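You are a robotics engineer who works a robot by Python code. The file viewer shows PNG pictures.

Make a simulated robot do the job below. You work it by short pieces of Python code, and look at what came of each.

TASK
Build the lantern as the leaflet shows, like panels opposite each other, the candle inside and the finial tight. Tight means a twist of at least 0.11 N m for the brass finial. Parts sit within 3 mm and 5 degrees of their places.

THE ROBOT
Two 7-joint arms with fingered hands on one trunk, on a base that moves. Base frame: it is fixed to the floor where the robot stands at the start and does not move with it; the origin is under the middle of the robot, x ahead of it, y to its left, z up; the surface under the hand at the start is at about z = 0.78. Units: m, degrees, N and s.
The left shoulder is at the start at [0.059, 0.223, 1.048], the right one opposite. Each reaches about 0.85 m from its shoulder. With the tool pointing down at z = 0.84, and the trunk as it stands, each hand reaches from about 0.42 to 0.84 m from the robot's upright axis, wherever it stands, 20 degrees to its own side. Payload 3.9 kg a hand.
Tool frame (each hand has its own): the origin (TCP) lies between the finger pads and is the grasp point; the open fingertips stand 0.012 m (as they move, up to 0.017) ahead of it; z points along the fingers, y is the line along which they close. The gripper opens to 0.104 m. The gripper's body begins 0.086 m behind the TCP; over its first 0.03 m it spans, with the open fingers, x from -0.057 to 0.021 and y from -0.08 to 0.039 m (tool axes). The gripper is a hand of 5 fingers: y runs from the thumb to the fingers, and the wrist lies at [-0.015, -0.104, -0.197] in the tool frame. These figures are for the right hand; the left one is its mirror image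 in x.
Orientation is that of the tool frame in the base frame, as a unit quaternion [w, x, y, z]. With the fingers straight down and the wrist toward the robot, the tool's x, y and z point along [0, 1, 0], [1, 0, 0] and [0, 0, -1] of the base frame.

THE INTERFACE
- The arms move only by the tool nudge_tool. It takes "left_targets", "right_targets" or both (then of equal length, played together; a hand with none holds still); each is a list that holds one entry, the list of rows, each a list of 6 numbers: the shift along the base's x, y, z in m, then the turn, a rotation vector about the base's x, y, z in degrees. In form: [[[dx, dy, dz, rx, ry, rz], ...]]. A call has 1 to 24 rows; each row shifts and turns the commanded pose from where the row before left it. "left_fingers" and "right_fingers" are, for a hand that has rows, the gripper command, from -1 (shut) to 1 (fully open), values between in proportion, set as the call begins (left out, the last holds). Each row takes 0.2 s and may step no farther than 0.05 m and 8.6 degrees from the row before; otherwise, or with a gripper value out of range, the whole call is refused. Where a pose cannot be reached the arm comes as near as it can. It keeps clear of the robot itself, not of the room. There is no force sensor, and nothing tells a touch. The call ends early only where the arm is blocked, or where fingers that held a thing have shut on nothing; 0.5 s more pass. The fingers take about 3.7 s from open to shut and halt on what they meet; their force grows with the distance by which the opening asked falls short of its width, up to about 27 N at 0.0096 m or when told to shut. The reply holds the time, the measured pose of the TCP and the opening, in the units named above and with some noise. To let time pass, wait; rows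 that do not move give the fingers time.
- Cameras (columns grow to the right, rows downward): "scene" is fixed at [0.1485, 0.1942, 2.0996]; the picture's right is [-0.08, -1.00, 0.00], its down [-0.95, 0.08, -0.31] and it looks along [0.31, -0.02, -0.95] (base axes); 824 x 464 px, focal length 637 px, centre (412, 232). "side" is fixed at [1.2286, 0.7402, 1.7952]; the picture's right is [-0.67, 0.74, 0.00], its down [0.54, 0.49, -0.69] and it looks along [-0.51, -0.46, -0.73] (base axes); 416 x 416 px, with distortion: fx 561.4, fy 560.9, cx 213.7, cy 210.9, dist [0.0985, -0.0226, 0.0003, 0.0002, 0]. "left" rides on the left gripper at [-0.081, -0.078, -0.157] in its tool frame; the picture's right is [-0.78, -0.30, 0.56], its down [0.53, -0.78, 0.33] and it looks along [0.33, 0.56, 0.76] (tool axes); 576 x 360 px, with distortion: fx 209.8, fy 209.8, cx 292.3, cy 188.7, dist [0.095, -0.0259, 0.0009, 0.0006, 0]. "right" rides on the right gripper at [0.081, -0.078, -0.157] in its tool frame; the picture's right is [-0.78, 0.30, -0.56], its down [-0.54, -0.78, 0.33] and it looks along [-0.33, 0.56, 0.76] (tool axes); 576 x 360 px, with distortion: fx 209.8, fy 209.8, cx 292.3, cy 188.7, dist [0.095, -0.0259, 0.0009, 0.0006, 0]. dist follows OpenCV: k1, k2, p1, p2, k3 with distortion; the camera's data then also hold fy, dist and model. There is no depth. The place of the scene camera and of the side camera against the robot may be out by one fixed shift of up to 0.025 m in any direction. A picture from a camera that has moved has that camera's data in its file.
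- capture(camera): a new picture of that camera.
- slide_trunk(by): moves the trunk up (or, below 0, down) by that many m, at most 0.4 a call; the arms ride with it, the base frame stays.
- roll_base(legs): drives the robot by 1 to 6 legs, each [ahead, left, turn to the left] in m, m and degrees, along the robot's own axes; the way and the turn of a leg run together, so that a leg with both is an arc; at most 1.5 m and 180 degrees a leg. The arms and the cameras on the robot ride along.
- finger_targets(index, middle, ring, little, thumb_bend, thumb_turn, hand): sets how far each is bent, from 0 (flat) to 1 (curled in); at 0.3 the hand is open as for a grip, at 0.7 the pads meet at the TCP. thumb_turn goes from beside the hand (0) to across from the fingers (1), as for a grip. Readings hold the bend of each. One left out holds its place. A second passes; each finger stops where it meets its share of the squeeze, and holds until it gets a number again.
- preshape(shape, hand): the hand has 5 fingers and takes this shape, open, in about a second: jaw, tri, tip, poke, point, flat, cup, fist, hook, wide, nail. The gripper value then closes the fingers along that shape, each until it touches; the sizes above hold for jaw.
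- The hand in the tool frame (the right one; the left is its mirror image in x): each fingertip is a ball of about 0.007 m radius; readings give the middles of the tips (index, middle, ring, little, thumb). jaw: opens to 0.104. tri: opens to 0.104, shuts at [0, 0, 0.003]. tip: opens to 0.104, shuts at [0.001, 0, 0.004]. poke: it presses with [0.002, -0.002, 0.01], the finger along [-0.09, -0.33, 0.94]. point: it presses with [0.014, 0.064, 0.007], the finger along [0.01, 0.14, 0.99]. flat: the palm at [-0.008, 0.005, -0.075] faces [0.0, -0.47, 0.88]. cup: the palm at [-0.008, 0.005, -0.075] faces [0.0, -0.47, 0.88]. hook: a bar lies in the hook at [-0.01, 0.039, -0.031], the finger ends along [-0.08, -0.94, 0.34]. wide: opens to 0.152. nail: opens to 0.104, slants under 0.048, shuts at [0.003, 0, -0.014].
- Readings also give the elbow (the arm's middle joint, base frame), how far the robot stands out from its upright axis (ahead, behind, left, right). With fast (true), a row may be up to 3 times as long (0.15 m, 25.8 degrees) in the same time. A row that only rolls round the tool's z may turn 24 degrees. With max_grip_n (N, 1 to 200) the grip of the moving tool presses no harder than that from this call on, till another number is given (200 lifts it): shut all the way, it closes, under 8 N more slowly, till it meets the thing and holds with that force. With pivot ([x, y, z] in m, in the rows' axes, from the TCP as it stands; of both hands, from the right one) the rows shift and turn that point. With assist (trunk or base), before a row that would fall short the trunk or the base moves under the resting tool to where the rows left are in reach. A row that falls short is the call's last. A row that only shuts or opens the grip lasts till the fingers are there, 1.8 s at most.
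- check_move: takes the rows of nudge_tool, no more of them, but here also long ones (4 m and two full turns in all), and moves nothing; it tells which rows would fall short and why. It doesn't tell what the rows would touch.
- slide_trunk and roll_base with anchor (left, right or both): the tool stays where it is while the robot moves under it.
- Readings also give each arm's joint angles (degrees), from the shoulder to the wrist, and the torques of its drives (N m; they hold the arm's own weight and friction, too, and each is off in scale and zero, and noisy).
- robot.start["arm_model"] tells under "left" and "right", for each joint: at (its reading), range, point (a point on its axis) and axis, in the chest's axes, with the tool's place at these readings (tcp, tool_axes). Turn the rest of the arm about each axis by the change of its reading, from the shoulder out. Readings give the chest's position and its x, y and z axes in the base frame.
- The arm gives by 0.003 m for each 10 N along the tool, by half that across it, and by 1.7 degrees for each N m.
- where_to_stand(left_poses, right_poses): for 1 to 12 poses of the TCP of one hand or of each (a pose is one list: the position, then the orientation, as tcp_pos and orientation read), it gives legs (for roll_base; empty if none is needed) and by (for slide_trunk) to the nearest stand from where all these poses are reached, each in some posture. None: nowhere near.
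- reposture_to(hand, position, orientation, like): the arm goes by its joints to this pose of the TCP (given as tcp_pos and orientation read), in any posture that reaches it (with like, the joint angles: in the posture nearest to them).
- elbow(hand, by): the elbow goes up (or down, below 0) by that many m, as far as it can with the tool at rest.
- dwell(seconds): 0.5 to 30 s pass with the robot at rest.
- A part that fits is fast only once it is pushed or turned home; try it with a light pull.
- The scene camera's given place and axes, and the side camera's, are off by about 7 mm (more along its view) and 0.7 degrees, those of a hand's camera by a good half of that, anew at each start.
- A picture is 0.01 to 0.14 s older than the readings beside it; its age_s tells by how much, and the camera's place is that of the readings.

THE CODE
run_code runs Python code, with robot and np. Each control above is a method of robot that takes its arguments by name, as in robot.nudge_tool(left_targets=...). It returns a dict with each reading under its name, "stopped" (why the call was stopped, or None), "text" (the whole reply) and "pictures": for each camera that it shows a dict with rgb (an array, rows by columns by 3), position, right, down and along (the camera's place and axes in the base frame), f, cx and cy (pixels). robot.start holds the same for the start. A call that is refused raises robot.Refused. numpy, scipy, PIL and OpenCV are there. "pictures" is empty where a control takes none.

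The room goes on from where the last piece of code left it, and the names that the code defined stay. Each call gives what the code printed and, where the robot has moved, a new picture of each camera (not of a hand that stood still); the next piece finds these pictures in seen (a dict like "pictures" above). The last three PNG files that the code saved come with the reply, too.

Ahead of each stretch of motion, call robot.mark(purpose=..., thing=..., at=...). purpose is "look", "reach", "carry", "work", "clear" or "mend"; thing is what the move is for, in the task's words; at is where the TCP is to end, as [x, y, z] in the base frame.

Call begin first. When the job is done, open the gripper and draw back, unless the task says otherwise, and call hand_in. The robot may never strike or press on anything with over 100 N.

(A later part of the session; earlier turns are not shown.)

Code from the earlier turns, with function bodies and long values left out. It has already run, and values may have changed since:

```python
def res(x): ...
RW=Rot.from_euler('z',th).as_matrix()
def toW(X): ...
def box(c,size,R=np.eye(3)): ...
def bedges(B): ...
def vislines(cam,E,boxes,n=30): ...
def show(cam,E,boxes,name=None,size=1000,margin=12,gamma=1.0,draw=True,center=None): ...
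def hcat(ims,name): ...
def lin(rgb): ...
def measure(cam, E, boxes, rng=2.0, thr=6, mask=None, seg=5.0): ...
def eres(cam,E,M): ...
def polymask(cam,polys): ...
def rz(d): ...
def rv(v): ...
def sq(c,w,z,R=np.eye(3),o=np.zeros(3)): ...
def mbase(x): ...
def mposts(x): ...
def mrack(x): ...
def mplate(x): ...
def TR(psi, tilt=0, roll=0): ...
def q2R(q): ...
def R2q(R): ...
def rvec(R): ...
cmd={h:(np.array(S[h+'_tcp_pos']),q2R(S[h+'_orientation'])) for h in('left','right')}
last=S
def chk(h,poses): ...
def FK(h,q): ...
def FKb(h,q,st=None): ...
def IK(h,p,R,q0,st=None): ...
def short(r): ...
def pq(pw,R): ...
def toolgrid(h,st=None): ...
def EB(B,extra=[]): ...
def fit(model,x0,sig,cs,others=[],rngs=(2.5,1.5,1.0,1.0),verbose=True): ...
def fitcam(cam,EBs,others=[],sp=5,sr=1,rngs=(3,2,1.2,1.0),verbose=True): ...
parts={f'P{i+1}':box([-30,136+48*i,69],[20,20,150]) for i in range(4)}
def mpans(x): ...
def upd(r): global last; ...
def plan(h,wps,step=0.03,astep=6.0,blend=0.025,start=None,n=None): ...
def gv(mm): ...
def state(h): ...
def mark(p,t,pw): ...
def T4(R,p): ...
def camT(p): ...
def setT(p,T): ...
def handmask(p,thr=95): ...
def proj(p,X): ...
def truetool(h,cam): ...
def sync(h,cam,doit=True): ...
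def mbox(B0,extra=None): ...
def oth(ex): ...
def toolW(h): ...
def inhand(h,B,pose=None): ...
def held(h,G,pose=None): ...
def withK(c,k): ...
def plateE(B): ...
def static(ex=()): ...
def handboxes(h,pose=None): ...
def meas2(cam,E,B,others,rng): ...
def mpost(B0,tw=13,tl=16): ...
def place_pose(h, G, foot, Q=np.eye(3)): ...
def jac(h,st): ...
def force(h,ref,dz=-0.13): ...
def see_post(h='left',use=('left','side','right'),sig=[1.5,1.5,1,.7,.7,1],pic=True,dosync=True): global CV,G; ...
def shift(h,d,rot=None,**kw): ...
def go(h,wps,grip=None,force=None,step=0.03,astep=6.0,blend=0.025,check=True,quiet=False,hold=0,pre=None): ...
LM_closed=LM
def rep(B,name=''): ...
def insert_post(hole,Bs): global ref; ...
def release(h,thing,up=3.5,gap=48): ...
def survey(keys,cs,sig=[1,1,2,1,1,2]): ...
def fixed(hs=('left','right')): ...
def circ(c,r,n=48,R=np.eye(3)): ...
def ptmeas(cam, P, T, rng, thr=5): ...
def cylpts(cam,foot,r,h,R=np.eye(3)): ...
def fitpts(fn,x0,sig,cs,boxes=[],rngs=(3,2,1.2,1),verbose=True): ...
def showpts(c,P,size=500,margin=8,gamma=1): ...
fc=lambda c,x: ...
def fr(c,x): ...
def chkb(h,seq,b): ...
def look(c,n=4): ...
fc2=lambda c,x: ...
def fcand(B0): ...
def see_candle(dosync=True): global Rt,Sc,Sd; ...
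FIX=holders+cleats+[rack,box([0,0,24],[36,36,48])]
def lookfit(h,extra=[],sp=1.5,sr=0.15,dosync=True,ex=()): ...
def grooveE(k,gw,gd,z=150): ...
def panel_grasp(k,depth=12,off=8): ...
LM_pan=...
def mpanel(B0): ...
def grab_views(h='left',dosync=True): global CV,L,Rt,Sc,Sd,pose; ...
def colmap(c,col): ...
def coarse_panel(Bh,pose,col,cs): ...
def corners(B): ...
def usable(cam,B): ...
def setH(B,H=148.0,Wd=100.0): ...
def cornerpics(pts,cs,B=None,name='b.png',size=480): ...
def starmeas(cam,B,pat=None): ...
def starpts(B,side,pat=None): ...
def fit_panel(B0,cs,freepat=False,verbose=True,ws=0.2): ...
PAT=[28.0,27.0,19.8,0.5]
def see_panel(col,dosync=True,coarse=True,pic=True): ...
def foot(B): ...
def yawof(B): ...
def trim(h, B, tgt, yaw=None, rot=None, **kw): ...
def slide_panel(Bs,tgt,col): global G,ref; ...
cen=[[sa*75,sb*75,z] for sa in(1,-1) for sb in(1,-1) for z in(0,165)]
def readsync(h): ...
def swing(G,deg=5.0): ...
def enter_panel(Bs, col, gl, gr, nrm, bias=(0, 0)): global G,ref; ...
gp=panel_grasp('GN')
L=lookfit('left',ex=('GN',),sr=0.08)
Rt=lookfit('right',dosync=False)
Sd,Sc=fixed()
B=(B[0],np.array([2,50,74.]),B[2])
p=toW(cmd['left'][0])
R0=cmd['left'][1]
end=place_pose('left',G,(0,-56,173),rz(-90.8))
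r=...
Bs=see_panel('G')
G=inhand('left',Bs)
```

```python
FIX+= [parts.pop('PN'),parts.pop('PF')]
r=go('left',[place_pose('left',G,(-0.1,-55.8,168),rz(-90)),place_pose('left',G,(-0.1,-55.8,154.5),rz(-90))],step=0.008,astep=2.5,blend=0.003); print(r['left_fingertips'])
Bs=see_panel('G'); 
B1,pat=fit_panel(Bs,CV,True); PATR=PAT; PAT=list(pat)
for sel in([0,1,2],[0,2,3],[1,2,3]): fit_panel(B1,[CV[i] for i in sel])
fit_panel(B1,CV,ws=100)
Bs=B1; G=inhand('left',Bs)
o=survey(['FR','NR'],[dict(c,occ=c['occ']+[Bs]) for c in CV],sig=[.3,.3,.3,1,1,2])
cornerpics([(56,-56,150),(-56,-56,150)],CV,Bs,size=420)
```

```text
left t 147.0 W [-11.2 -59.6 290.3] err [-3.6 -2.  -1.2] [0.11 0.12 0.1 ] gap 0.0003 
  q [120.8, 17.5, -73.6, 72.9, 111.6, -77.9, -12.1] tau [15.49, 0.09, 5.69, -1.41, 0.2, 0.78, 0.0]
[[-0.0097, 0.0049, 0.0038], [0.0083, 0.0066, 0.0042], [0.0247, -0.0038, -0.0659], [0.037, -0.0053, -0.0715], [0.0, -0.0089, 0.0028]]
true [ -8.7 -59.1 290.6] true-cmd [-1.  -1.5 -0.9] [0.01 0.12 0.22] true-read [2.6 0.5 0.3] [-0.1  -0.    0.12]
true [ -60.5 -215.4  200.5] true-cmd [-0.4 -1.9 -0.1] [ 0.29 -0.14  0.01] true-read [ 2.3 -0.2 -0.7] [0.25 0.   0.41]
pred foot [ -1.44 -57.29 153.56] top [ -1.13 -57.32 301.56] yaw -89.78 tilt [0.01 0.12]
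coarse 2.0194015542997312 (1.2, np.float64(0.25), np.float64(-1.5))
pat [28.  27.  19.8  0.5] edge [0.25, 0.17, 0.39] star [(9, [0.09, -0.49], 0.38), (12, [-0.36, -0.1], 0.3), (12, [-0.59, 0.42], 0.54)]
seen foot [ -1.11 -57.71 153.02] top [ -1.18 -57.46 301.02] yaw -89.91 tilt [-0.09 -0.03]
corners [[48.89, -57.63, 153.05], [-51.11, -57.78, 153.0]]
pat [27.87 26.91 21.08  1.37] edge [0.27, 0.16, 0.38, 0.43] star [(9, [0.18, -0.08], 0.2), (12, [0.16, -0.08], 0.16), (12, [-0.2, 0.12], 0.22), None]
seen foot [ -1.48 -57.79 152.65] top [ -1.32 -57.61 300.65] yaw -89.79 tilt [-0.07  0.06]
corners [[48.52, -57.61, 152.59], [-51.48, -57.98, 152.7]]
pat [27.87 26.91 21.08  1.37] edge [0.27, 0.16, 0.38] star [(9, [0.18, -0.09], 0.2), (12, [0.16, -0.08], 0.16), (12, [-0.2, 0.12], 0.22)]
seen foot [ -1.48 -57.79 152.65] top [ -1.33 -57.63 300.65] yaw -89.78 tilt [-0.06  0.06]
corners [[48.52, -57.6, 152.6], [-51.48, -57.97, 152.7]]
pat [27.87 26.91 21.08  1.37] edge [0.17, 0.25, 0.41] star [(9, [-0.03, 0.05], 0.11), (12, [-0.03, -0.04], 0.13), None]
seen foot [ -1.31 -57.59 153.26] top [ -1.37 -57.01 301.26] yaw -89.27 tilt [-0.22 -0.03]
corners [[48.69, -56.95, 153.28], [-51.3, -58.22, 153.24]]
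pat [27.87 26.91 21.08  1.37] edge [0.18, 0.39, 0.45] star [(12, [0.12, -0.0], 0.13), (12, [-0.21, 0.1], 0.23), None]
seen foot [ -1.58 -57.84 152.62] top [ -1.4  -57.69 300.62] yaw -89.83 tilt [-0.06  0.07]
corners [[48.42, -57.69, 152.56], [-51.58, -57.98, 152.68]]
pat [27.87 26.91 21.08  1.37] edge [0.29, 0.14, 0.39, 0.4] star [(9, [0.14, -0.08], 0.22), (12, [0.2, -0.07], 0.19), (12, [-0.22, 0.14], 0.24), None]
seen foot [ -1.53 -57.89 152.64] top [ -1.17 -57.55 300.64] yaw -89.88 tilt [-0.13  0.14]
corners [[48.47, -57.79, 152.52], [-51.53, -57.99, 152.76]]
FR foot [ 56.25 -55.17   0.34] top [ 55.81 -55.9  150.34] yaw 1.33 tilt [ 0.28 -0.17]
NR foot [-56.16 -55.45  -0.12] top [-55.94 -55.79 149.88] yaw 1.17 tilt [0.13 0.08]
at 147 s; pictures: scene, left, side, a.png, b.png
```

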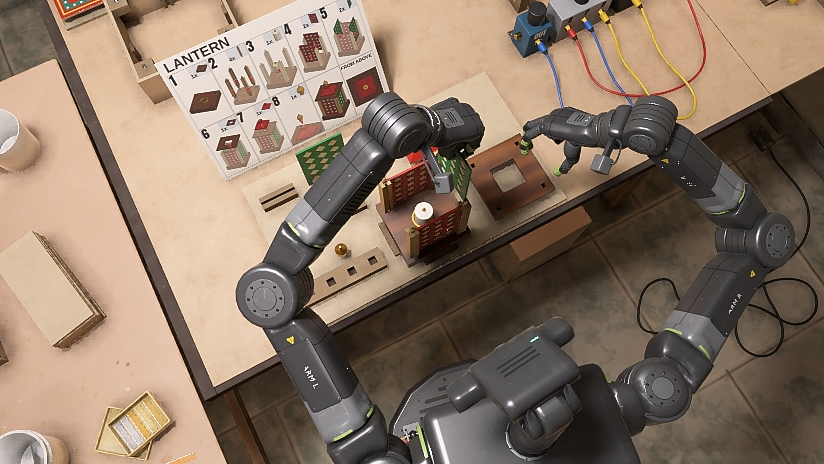

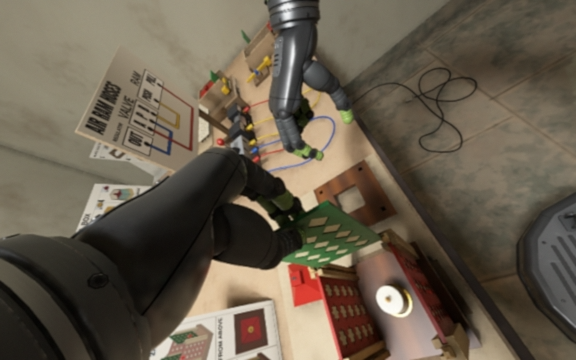

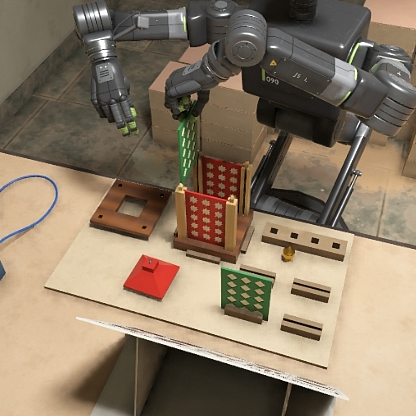

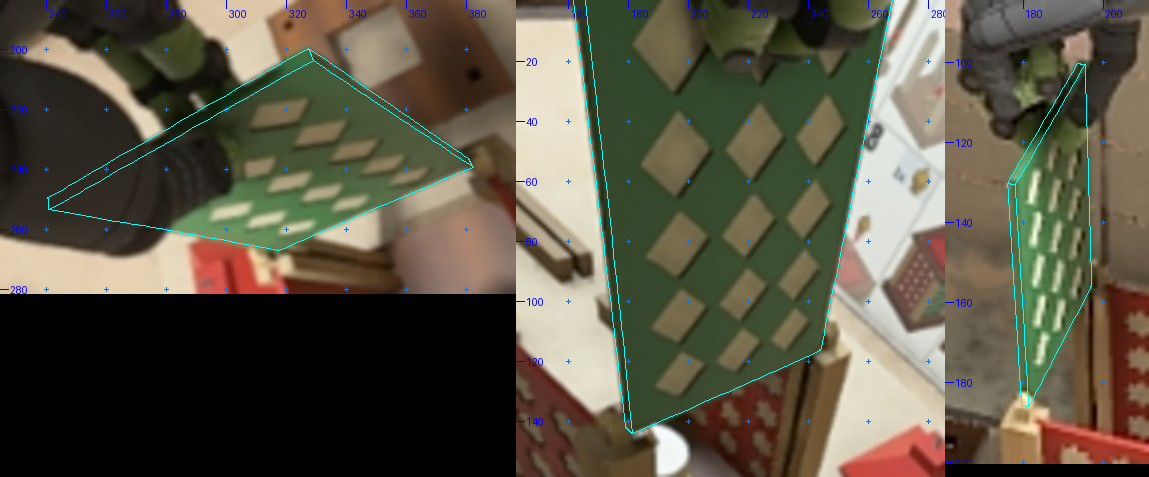

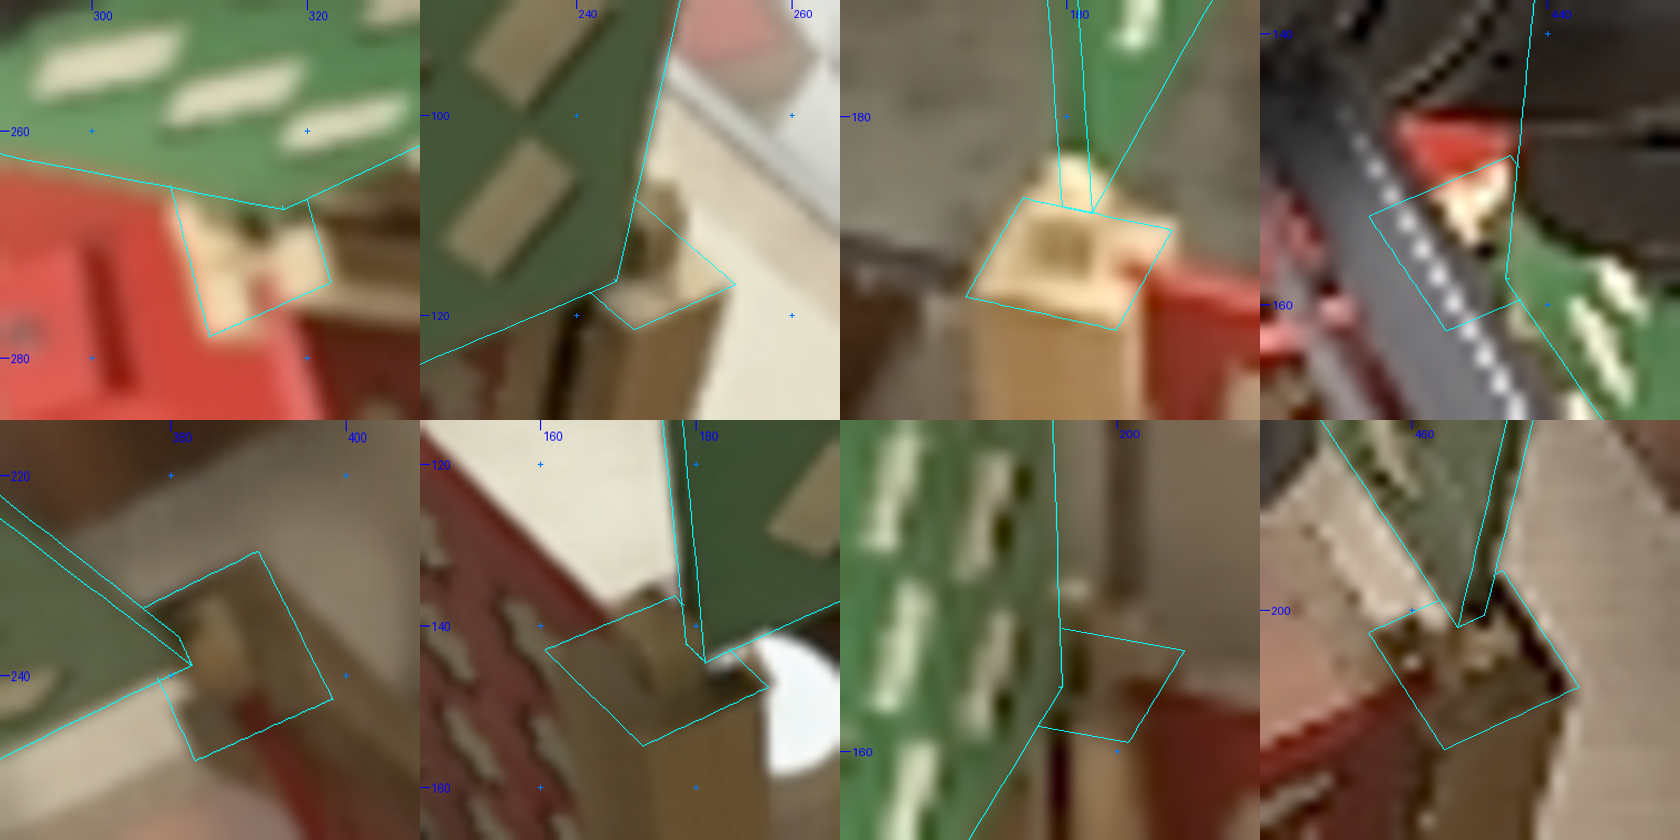

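```python
r=go('left',[],pre=[(0.65,0.9,-0.3),(0.65,0.9,-0.3)])
Bs=see_panel('G'); G=inhand('left',Bs)
B=enter_panel(Bs,'G',(49.95,-55.75),(-50.05,-55.85),1)
if B is not None: Bs=B
cornerpics([(56,-56,150),(-56,-56,150)],CV,Bs,size=420)
```

```text
left t 147.6 W [ -9.9 -58.  290.2] err [-2.6 -0.7  0.2] [-0.01  0.02 -0.24] gap 0.0003 
  q [120.6, 17.8, -73.5, 73.0, 111.6, -78.0, -12.4] tau [15.5, 0.92, 5.96, -1.06, 0.2, 0.79, 0.06]
true [ -6.9 -56.9 289.8] true-cmd [ 0.4  0.4 -0.2] [-0.06  0.07 -0.06] true-read [ 3.   1.1 -0.4] [-0.05  0.05  0.18]
true [ -60.5 -215.5  200.5] true-cmd [-0.4 -2.  -0.1] [ 0.3  -0.13 -0.02] true-read [ 2.2 -0.1 -0.6] [0.26 0.01 0.38]
pred foot [  0.07 -55.75 151.88] top [  0.41 -55.41 299.88] yaw -89.85 tilt [-0.13  0.13]
coarse 2.060436823262223 (1.2, np.float64(1.0), np.float64(-1.5))
pat [27.87 26.91 21.08  1.37] edge [0.27, 0.15, 0.32] star [(9, [0.13, -0.11], 0.2), (12, [0.15, -0.07], 0.16), (12, [-0.21, 0.13], 0.26)]
seen foot [ -0.05 -55.95 152.1 ] top [  0.32 -55.4  300.09] yaw -89.94 tilt [-0.22  0.14]
corners [[49.95, -55.91, 151.97], [-50.05, -56.0, 152.22]]
corner errors [[0.0, -0.16], [0.0, -0.15]] z 151.97153211857852
left t 148.8 W [ -9.1 -58.3 285.5] err [-2.2 -1.6  0.6] [ 0.05 -0.05 -0.18] gap 0.0003 
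  q [120.1, 18.0, -73.6, 73.7, 111.2, -77.6, -12.2] tau [15.34, 1.07, 5.88, -1.11, 0.15, 0.84, 0.06]
  F on hand (W) [-0.1  0.2  0.2] dtau [-0.16  0.15 -0.08 -0.05 -0.05  0.05  0.  ]
true [ -7.2 -56.9 285.3] true-cmd [-0.2 -0.2  0.4] [ 0.02 -0.09 -0.05] true-read [ 2.   1.4 -0.2] [-0.03 -0.04  0.13]
true [ -60.4 -215.5  200.6] true-cmd [-0.3 -2.1  0. ] [ 0.28 -0.09 -0.01] true-read [ 2.5 -0.1 -0.5] [0.23 0.05 0.4 ]
pred foot [ -0.05 -55.97 147.56] top [  0.09 -55.46 295.56] yaw -89.99 tilt [-0.2   0.06]
coarse 2.011952183076441 (1.2, np.float64(1.0), np.float64(-1.5))
pat [27.87 26.91 21.08  1.37] edge [0.3, 0.16, 0.35] star [(9, [0.06, -0.07], 0.19), (12, [0.13, -0.04], 0.14), (12, [-0.16, 0.1], 0.25)]
seen foot [ -0.02 -55.75 147.47] top [  0.38 -55.53 295.47] yaw -89.89 tilt [-0.09  0.15]
corners [[49.98, -55.65, 147.33], [-50.02, -55.85, 147.6]]
at 149 s; pictures: scene, left, side, a.png, b.png
```

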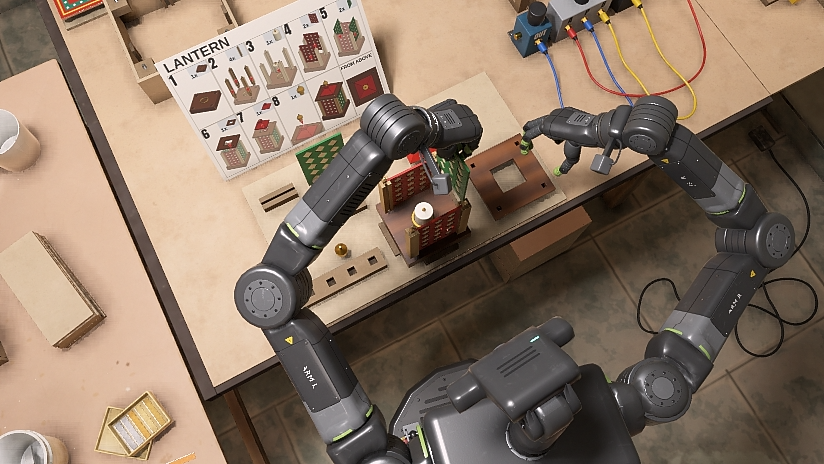

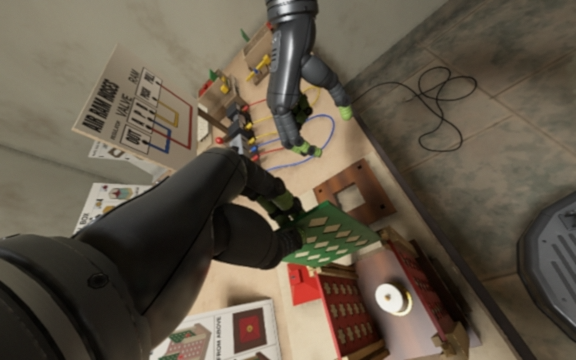

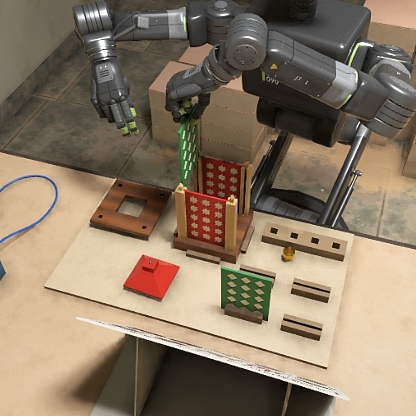

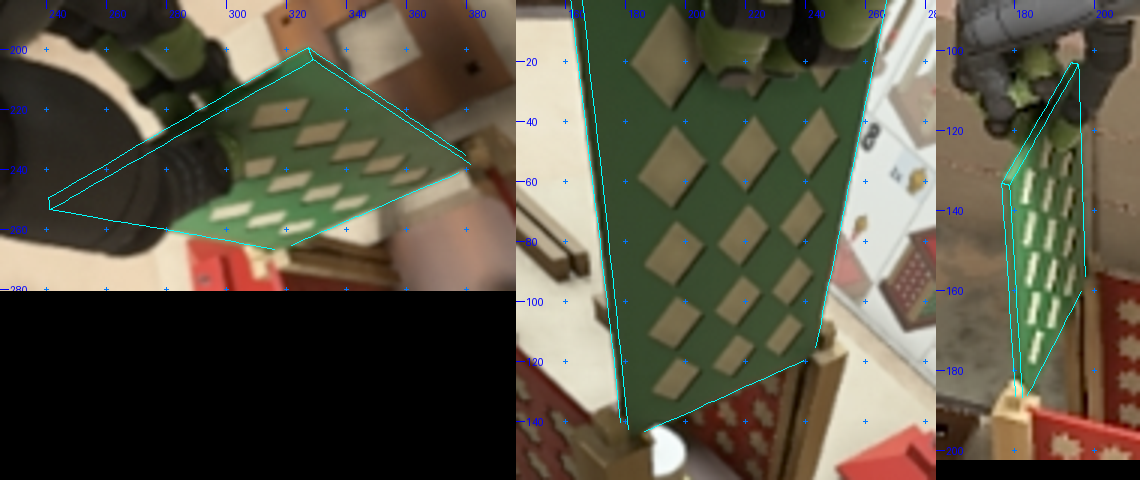

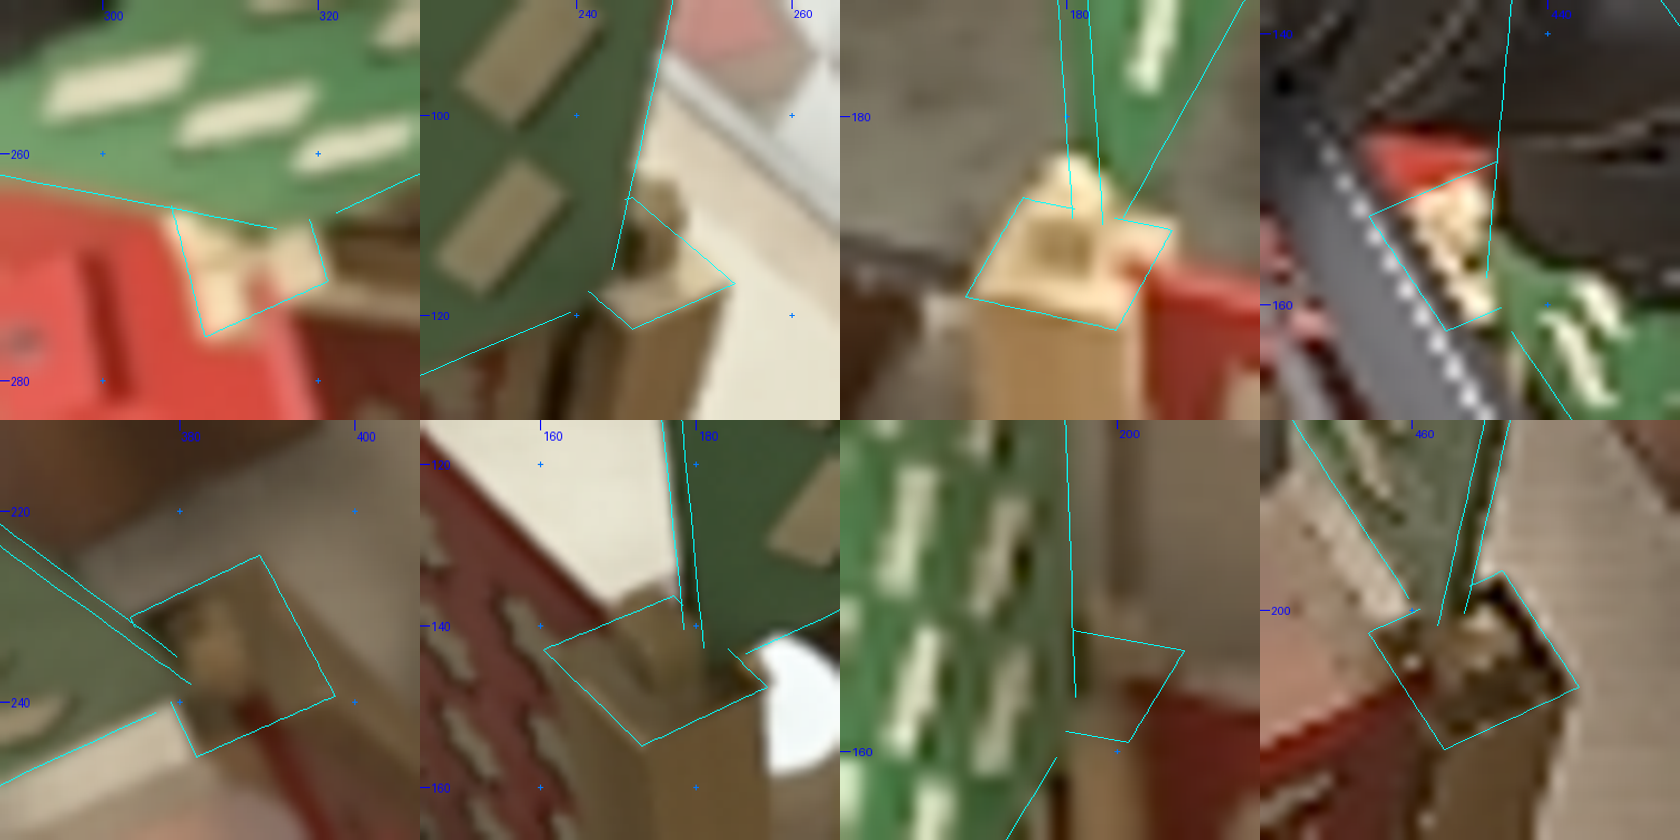

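```python
import inspect
p=toW(cmd['left'][0]); mark('carry','green panel',p-[0,0,148])
B=slide_panel(Bs,(0,-55.8),'G')
print(B)
```

```text
true [ -7.2 -56.9 285.3] true-cmd [-0.2 -0.2  0.4] [ 0.02 -0.09 -0.05] true-read [ 2.   1.4 -0.2] [-0.03 -0.04  0.13]
left t 151.2 W [ -9.9 -57.1 164. ] err [-2.4  0.1  1.2] [-0.15 -0.28 -0.24] gap 0.0005 
  q [108.3, 23.9, -78.7, 88.1, 102.6, -65.7, -9.4] tau [16.07, 0.74, 6.64, -0.64, 0.14, 0.67, 0.02]
  F on hand (W) [ 0.1 -1.6 -1.6] dtau [ 0.73 -0.33  0.76  0.47 -0.01 -0.17 -0.04]
true [ -8.6 -56.1 163.6] true-cmd [-1.1  1.1  0.8] [ 0.14 -0.29 -0.15] true-read [ 1.3  1.  -0.4] [ 0.29 -0.01  0.09]
true [ -61.2 -216.3  200.5] true-cmd [-1.1 -2.8 -0.1] [ 0.45 -0.2  -0.1 ] true-read [ 1.6 -1.  -0.6] [ 0.4  -0.06  0.3 ]
pred foot [ -0.78 -54.59  25.8 ] top [ -1.14 -54.74 173.8 ] yaw -90.04 tilt [ 0.06 -0.14]
pat [27.87 26.91 21.08  1.37] edge [0.15, 0.12, 0.53] star [(6, [0.44, -0.03], 0.81), (7, [0.02, -0.11], 0.14), (3, [0.14, -1.33], 1.04)]
seen foot [  0.52 -55.82  25.89] top [ -1.09 -54.19 173.87] yaw -89.03 tilt [-0.63 -0.62]
corners [[50.51, -54.96, 26.42], [-49.47, -56.67, 25.35]]
left t 152.4 W [ -7.8 -58.5 137.2] err [-1.2  0.1  2.3] [-0.37 -0.23 -0.02] gap 0.0006 
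  q [105.5, 24.1, -79.6, 89.1, 100.3, -63.5, -9.5] tau [13.46, -0.49, 4.93, -0.49, 0.04, 0.31, -0.06]
  F on hand (W) [-0.1  0.9  4.9] dtau [-2.61 -1.23 -1.71  0.15 -0.1  -0.36 -0.08]
true [ -7.2 -58.  137.1] true-cmd [-0.6  0.6  2.2] [-0.2  -0.28 -0.13] true-read [ 0.6  0.5 -0.1] [ 0.17 -0.04 -0.11]
true [ -61.8 -214.7  201.5] true-cmd [-1.7 -1.2  0.9] [ 0.09 -0.18 -0.2 ] true-read [ 1.5  0.6 -0. ] [ 0.12  0.07 -0.05]
pred foot [  0.65 -57.33  -0.66] top [  0.34 -56.59 147.34] yaw -90.02 tilt [-0.29 -0.12]
pat [27.87 26.91 21.08  1.37] edge [0.1, 0.07, 0.18] star [(5, [0.45, -0.1], 0.45), (8, [0.12, -0.06], 0.14), None]
seen foot [  0.53 -55.78   0.74] top [  0.65 -55.81 148.74] yaw -89.33 tilt [0.01 0.05]
corners [[50.52, -55.19, 0.7], [-49.47, -56.37, 0.78]]
(array([  0.5912, -55.7972,  74.7399]), array([ 2., 50., 74.]), array([[ 0.0118,  0.9999,  0.0009],
       [-0.9999,  0.0118, -0.0002],
       [-0.0002, -0.0008,  1.    ]]))
at 152 s; pictures: scene, left, side, a.png
```

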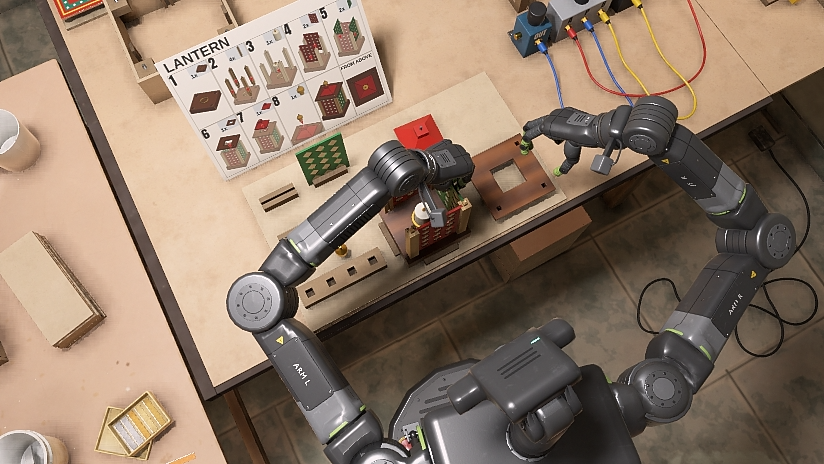

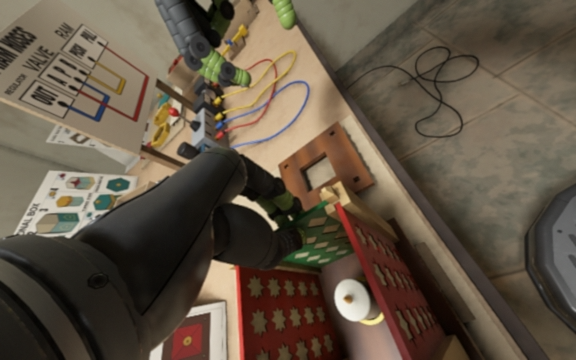

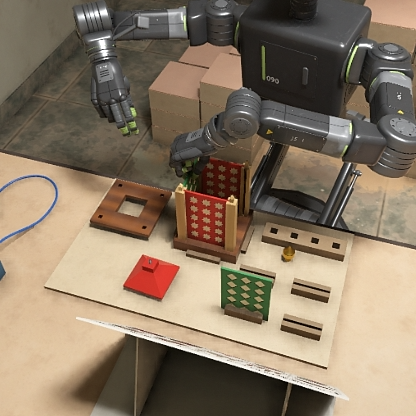

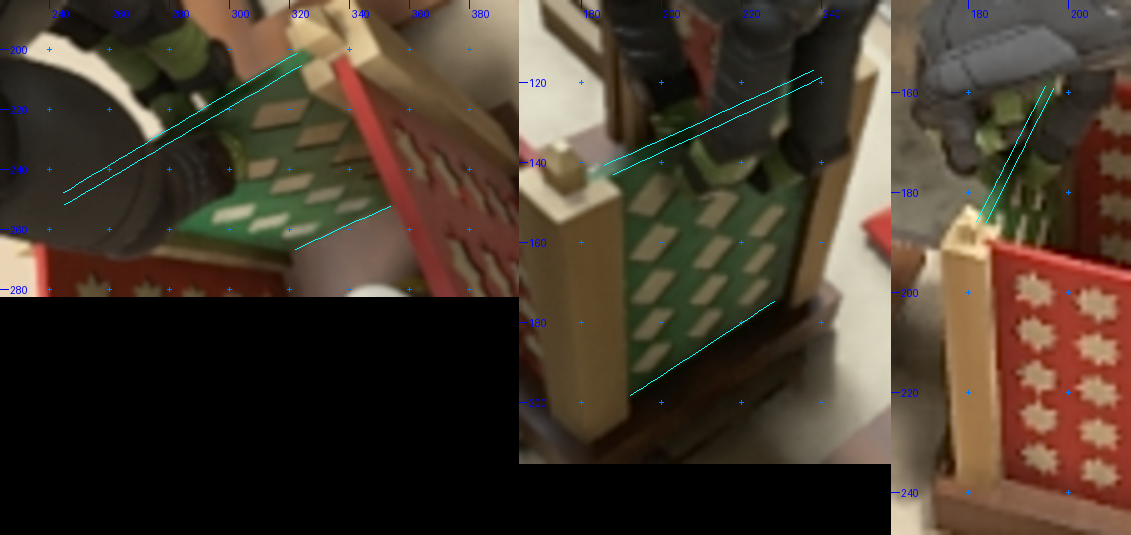

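```python
FIX+=[box([0,-56,74.5],[4,100,149],rz(-90))]
release('left','green panel',2,26)
gp=panel_grasp('GF'); print(gp[0])
p=toW(cmd['left'][0]); R=cmd['left'][1]
mark('reach','green panel',gp[0])
wps=[(np.array([p[0],p[1],205]),R),(gp[0]+[1,0,95],gp[1]),(gp[0],gp[1])]
print(chk('left',wps)['text'][:200])
go('left',wps)
LM=LM_closed; L=lookfit('left',ex=('GF',),sr=0.08)
```

```text
[199.9402 122.0155 107.7753]
Traceback (most recent call last):
  File "code83", line 7, in <module>
    print(chk('left',wps)['text'][:200])
          ~~~^^^^^^^^^^^^
  File "code9", line 15, in chk
    return robot.check_move(**{h+'_targets':[rows]})
           ~~~~~~~~~~~~~~~~^^^^^^^^^^^^^^^^^^^^^^^^^
Refused: -7.175254484192339 is not a number from -1.5 to 1.5
at 154 s; pictures: scene, left, side
```

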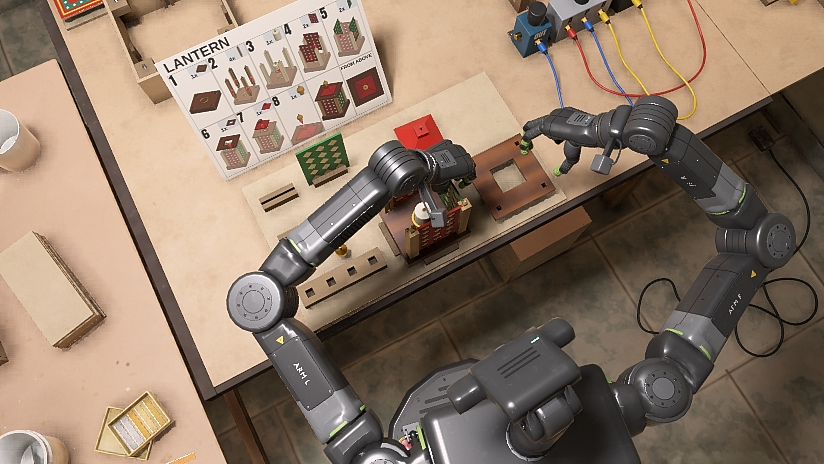

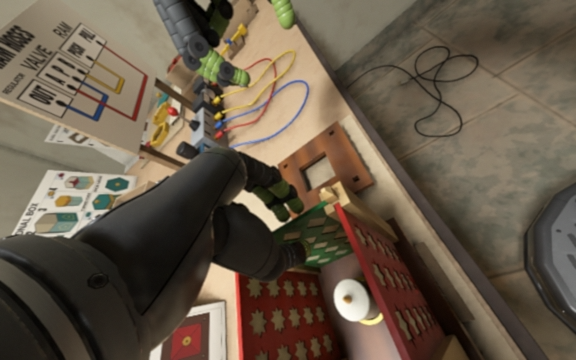

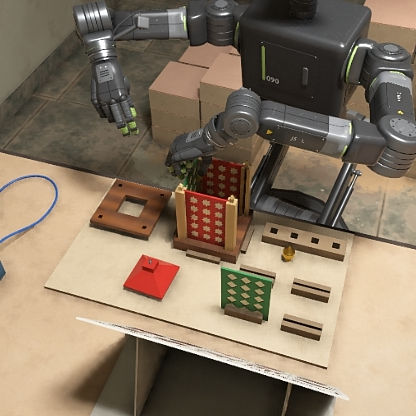

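```python
go('left',wps,blend=0.02)
LM=LM_closed; L=lookfit('left',ex=('GF',),sr=0.08)
Sd,Sc=fixed()
B=parts['GF']
hcat([show(c,bedges(B),[B],size=550,margin=25,gamma=0.8) for c in (L,Sd,Sc)],'a.png')
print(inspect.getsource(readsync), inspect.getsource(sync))
```

```text
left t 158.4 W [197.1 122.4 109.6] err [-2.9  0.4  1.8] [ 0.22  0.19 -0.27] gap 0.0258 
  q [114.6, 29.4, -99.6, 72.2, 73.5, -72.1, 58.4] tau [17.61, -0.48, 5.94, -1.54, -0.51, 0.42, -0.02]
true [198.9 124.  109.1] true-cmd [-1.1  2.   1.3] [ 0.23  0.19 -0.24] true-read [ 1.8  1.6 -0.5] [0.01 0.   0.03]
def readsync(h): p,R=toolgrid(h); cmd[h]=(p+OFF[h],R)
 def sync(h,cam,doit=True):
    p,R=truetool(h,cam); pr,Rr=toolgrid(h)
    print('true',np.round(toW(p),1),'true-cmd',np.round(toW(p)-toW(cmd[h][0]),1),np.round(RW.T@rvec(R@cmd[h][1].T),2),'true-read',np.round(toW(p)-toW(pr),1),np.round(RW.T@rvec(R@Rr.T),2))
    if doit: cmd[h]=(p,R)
at 158 s; pictures: scene, left, side, a.png
```

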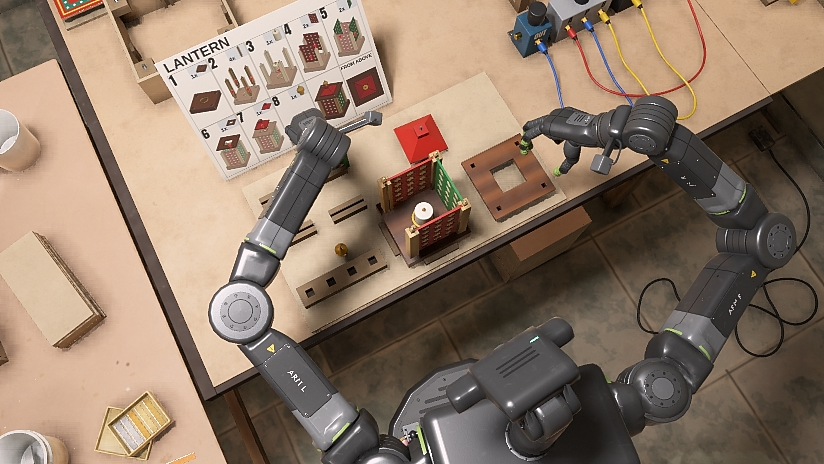

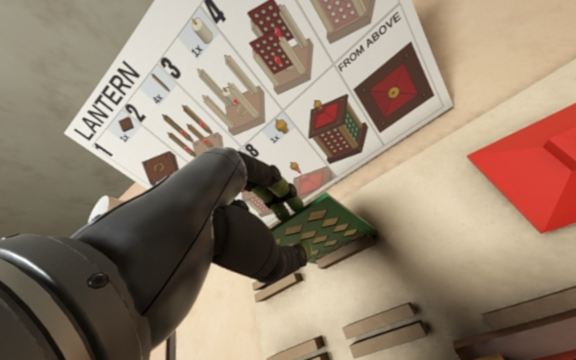

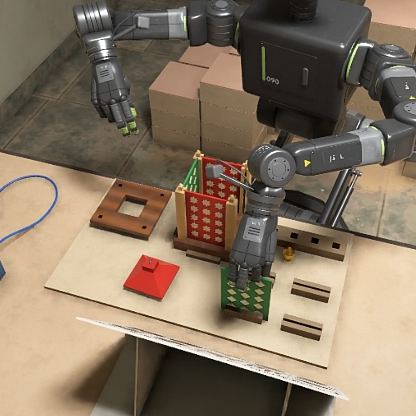

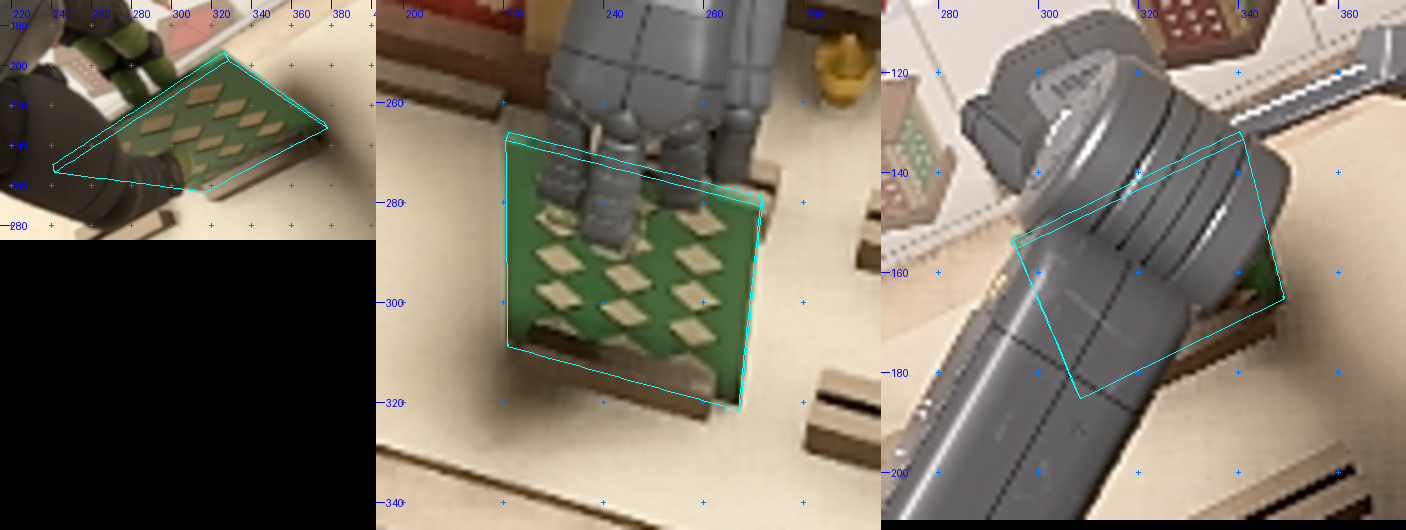

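```python
Lgf=L
d=gp[0]-toW(cmd['left'][0]); print(d)
go('left',[],pre=[tuple(d)],grip=-1,force=9,hold=4)
readsync('left'); LM=LM_pan; B=parts.pop('GF'); B=(B[0],np.array([2,50,74.]),B[2]); BGF=B
G=swing(inhand('left',B),3.5); print(G)
pp=place_pose('left',G,(0,56,173),rz(-90)); print(pp[0], RW.T@pp[1])
print(last['left_fingertips'] if 'left_fingertips' in last else [k for k in last])
```

```text
[ 1.0627 -1.9965 -1.296 ]
left t 159.8 W [197.2 119.5 107.5] err [-2.8 -2.5 -0.3] [-0.07  0.1  -0.03] gap 0.0011 
  q [114.3, 29.0, -99.6, 71.7, 73.4, -71.8, 58.3] tau [17.4, -0.57, 5.93, -1.12, -0.59, 0.45, 0.05]
(array([ 9.4255, -1.8433, 62.078 ]), array([ 2., 50., 74.]), array([[ 0.0095,  1.    ,  0.0012],
       [ 0.9984, -0.0095,  0.0561],
       [ 0.0561,  0.0006, -0.9984]]))
[ -9.4817  57.733  309.0726] [[ 1.     -0.0095  0.0006]
 [-0.0095 -0.9984 -0.0561]
 [ 0.0012  0.0561 -0.9984]]
[[-0.0084, 0.0064, 0.0045], [0.0091, 0.0075, 0.0032], [0.0252, -0.0063, -0.057], [0.036, -0.0074, -0.0639], [0.0003, -0.0079, 0.0034]]
at 160 s; pictures: scene, left, side
```

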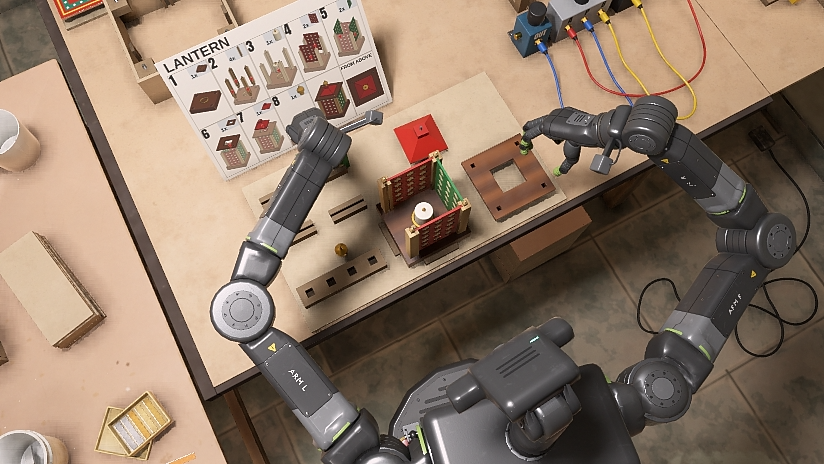

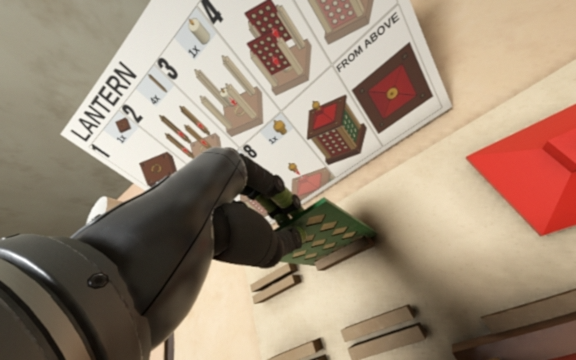

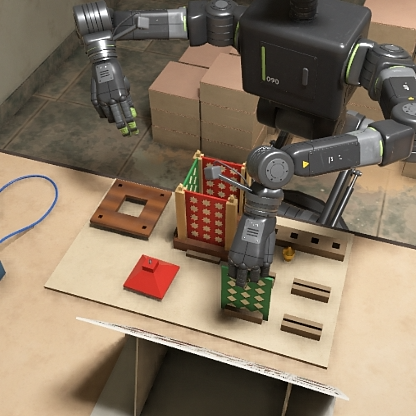

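```python
p=toW(cmd['left'][0]); R=cmd['left'][1]
mark('carry','green panel',pp[0]-[0,0,173])
from scipy.spatial.transform import Rotation as Ro, Slerp
Rm=Slerp([0,1],Ro.from_matrix([R,pp[1]]))(0.45).as_matrix()
ax=BGF[2][:,2]
go('left',[(np.array([160,105,322.]),Rm),pp],pre=[tuple(ax*8),tuple(ax*14),tuple(ax*20)])
Bs=see_panel('G'); G=inhand('left',Bs)
```

```text
left t 164.5 W [ -9.1  57.4 310. ] err [ 0.4 -0.3  0.9] [-0.31 -0.    0.1 ] gap 0.0008 
  q [119.7, 33.4, -68.8, 80.8, 118.5, -85.5, -19.3] tau [14.44, -0.64, 5.94, -1.49, 0.35, 0.76, 0.0]
true [ -8.5  58.4 309.2] true-cmd [1.  0.6 0.2] [-0.35  0.05 -0.  ] true-read [ 0.6  0.9 -0.7] [-0.04  0.05 -0.1 ]
true [ -60.5 -214.5  200.9] true-cmd [-0.4 -1.   0.3] [ 0.08 -0.07 -0.07] true-read [ 2.   0.4 -0.3] [0.28 0.   0.17]
pred foot [  0.9   55.79 173.18] top [  1.02  56.7  321.17] yaw -90.0 tilt [-0.35  0.05]
coarse 1.7000404667295705 (1.2, np.float64(-0.5), np.float64(0.0))
pat [27.87 26.91 21.08  1.37] edge [0.24, 0.14, 0.33] star [(7, [0.08, 0.09], 0.15), (3, [0.03, -0.34], 0.24), (12, [0.16, -0.27], 0.47)]
seen foot [  0.61  53.96 172.94] top [  0.86  58.47 320.87] yaw -90.64 tilt [-1.74  0.1 ]
corners [[50.6, 53.4, 172.88], [-49.39, 54.52, 173.01]]
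at 164 s; pictures: scene, left, side, a.png
```

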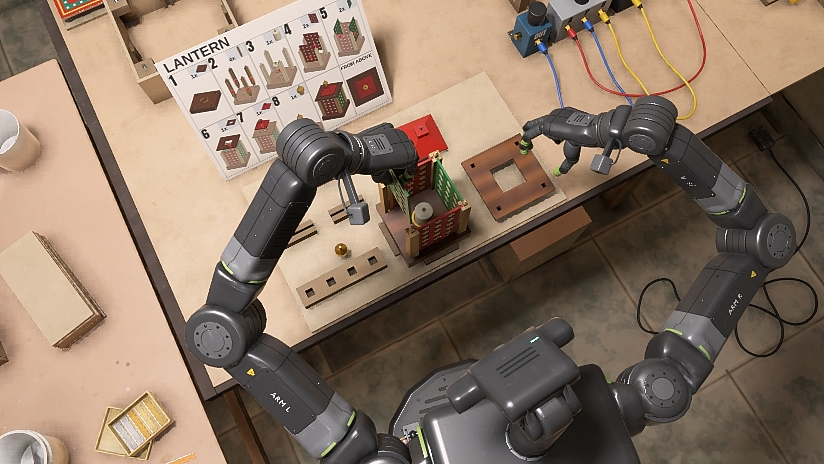

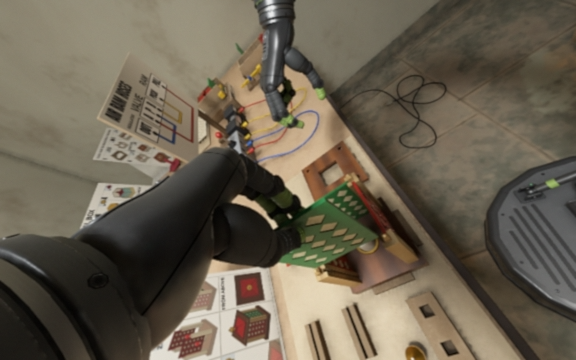

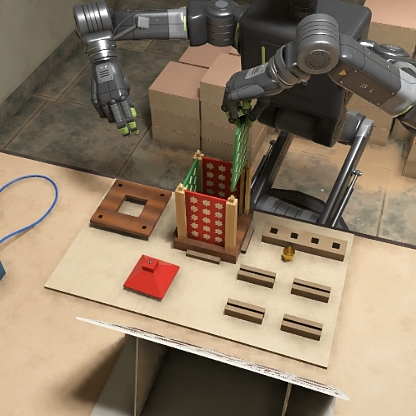

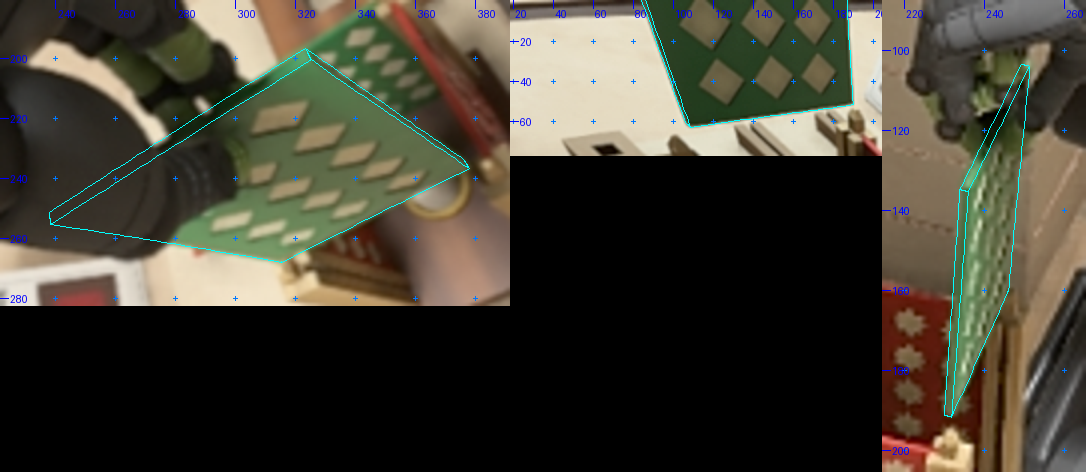

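```python
go('left',[place_pose('left',G,(0,56,168),rz(-90)),place_pose('left',G,(0,56,154.5),rz(-90))],step=0.005,blend=0.002)
Bs=see_panel('G'); G=inhand('left',Bs)
```

```text
left t 165.8 W [ -8.5  54.9 290.7] err [ 0.8 -1.3 -0.2] [ 0.02 -0.09 -0.06] gap 0.0005 
  q [118.4, 33.5, -69.8, 83.0, 116.8, -84.5, -18.3] tau [14.69, -0.37, 5.77, -1.12, 0.29, 0.78, 0.02]
true [ -8.2  55.1 290.5] true-cmd [ 1.1 -1.1 -0.4] [-0.03 -0.05 -0.13] true-read [ 0.2  0.2 -0.2] [-0.05  0.04 -0.07]
true [ -60.5 -214.7  200.9] true-cmd [-0.4 -1.2  0.3] [ 0.11 -0.09 -0.06] true-read [ 2.1  0.3 -0.3] [ 0.31 -0.01  0.17]
pred foot [  1.18  54.83 154.15] top [  1.05  54.9  302.15] yaw -90.13 tilt [-0.03 -0.05]
coarse 1.7839093214080655 (0, np.float64(1.75), np.float64(-1.5))
pat [27.87 26.91 21.08  1.37] edge [0.19, 0.2, 0.39] star [(7, [0.23, 0.08], 0.22), (6, [0.08, -0.06], 0.12), (12, [0.22, -0.27], 0.31)]
seen foot [ -0.94  56.85 153.32] top [  1.42  54.1  301.27] yaw -91.65 tilt [1.06 0.91]
corners [[49.03, 55.42, 152.49], [-50.92, 58.27, 154.14]]
at 166 s; pictures: scene, left, side, a.png
```

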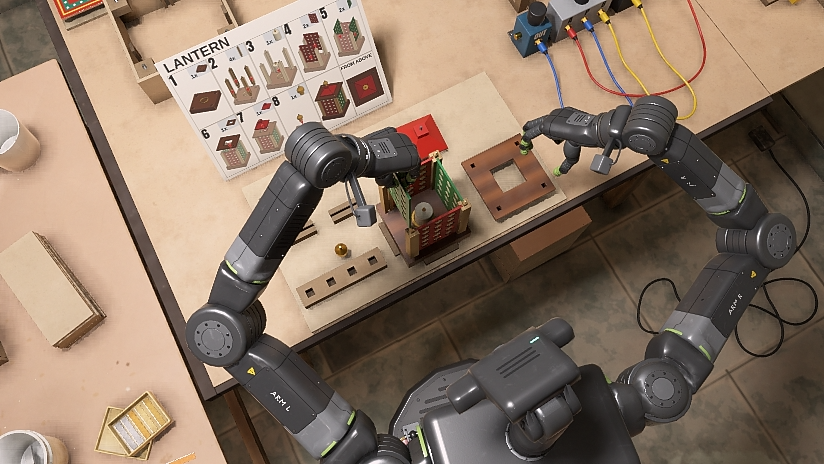

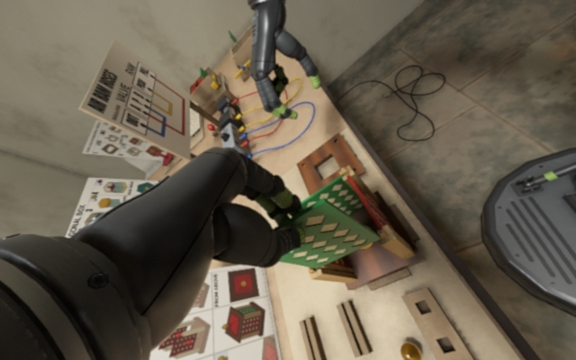

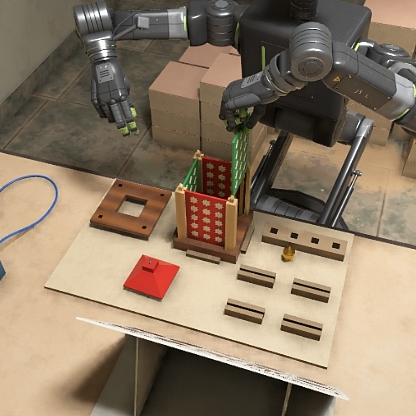

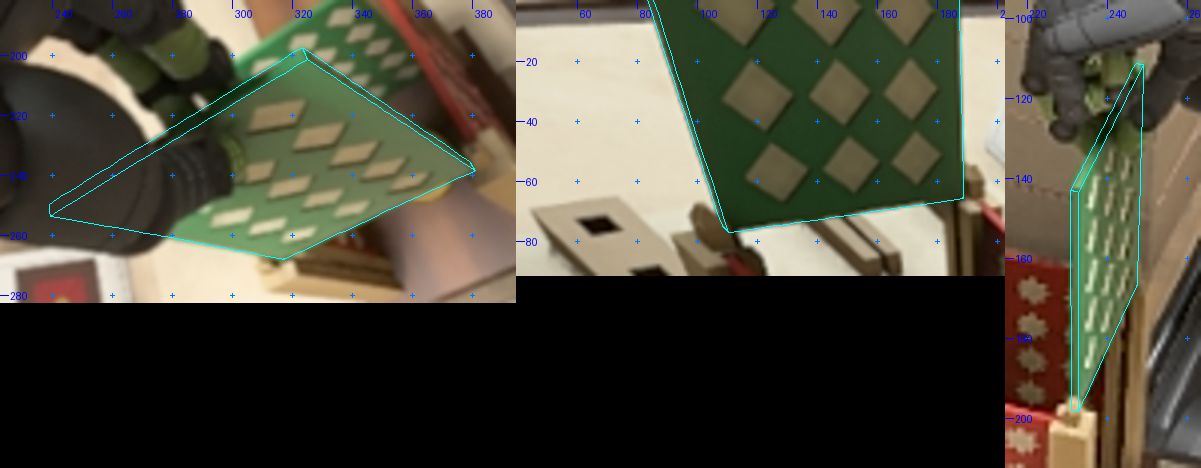

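```python
Bs=see_panel('G',coarse=False); G=inhand('left',Bs)
cornerpics([(50,56,150),(-50,56,150)],[L,Rt,Sd,Sc],Bs,size=400)
print(last['left_fingertips'])
```

```text
true [ -8.2  55.1 290.5] true-cmd [ 0.  0. -0.] [-0.01  0.    0.  ] true-read [ 0.3  0.2 -0.2] [-0.06  0.05 -0.07]
true [ -60.6 -214.7  200.9] true-cmd [-0.5 -1.2  0.3] [ 0.11 -0.08 -0.07] true-read [ 2.1  0.3 -0.3] [ 0.31 -0.01  0.17]
pred foot [ -0.93  56.85 153.27] top [  1.44  54.12 301.22] yaw -91.65 tilt [1.06 0.92]
pat [27.87 26.91 21.08  1.37] edge [0.18, 0.19, 0.39] star [(7, [0.23, 0.09], 0.22), (6, [0.08, -0.06], 0.12), (12, [0.23, -0.25], 0.31)]
seen foot [ -0.91  56.87 153.3 ] top [  1.43  54.12 301.25] yaw -91.68 tilt [1.07 0.91]
corners [[49.06, 55.42, 152.48], [-50.88, 58.32, 154.12]]
[[-0.0088, 0.0075, 0.0036], [0.0089, 0.0073, 0.0036], [0.0247, -0.0037, -0.0662], [0.0369, -0.0043, -0.0694], [0.0004, -0.007, 0.0032]]
at 166 s; pictures: a.png, b.png
```

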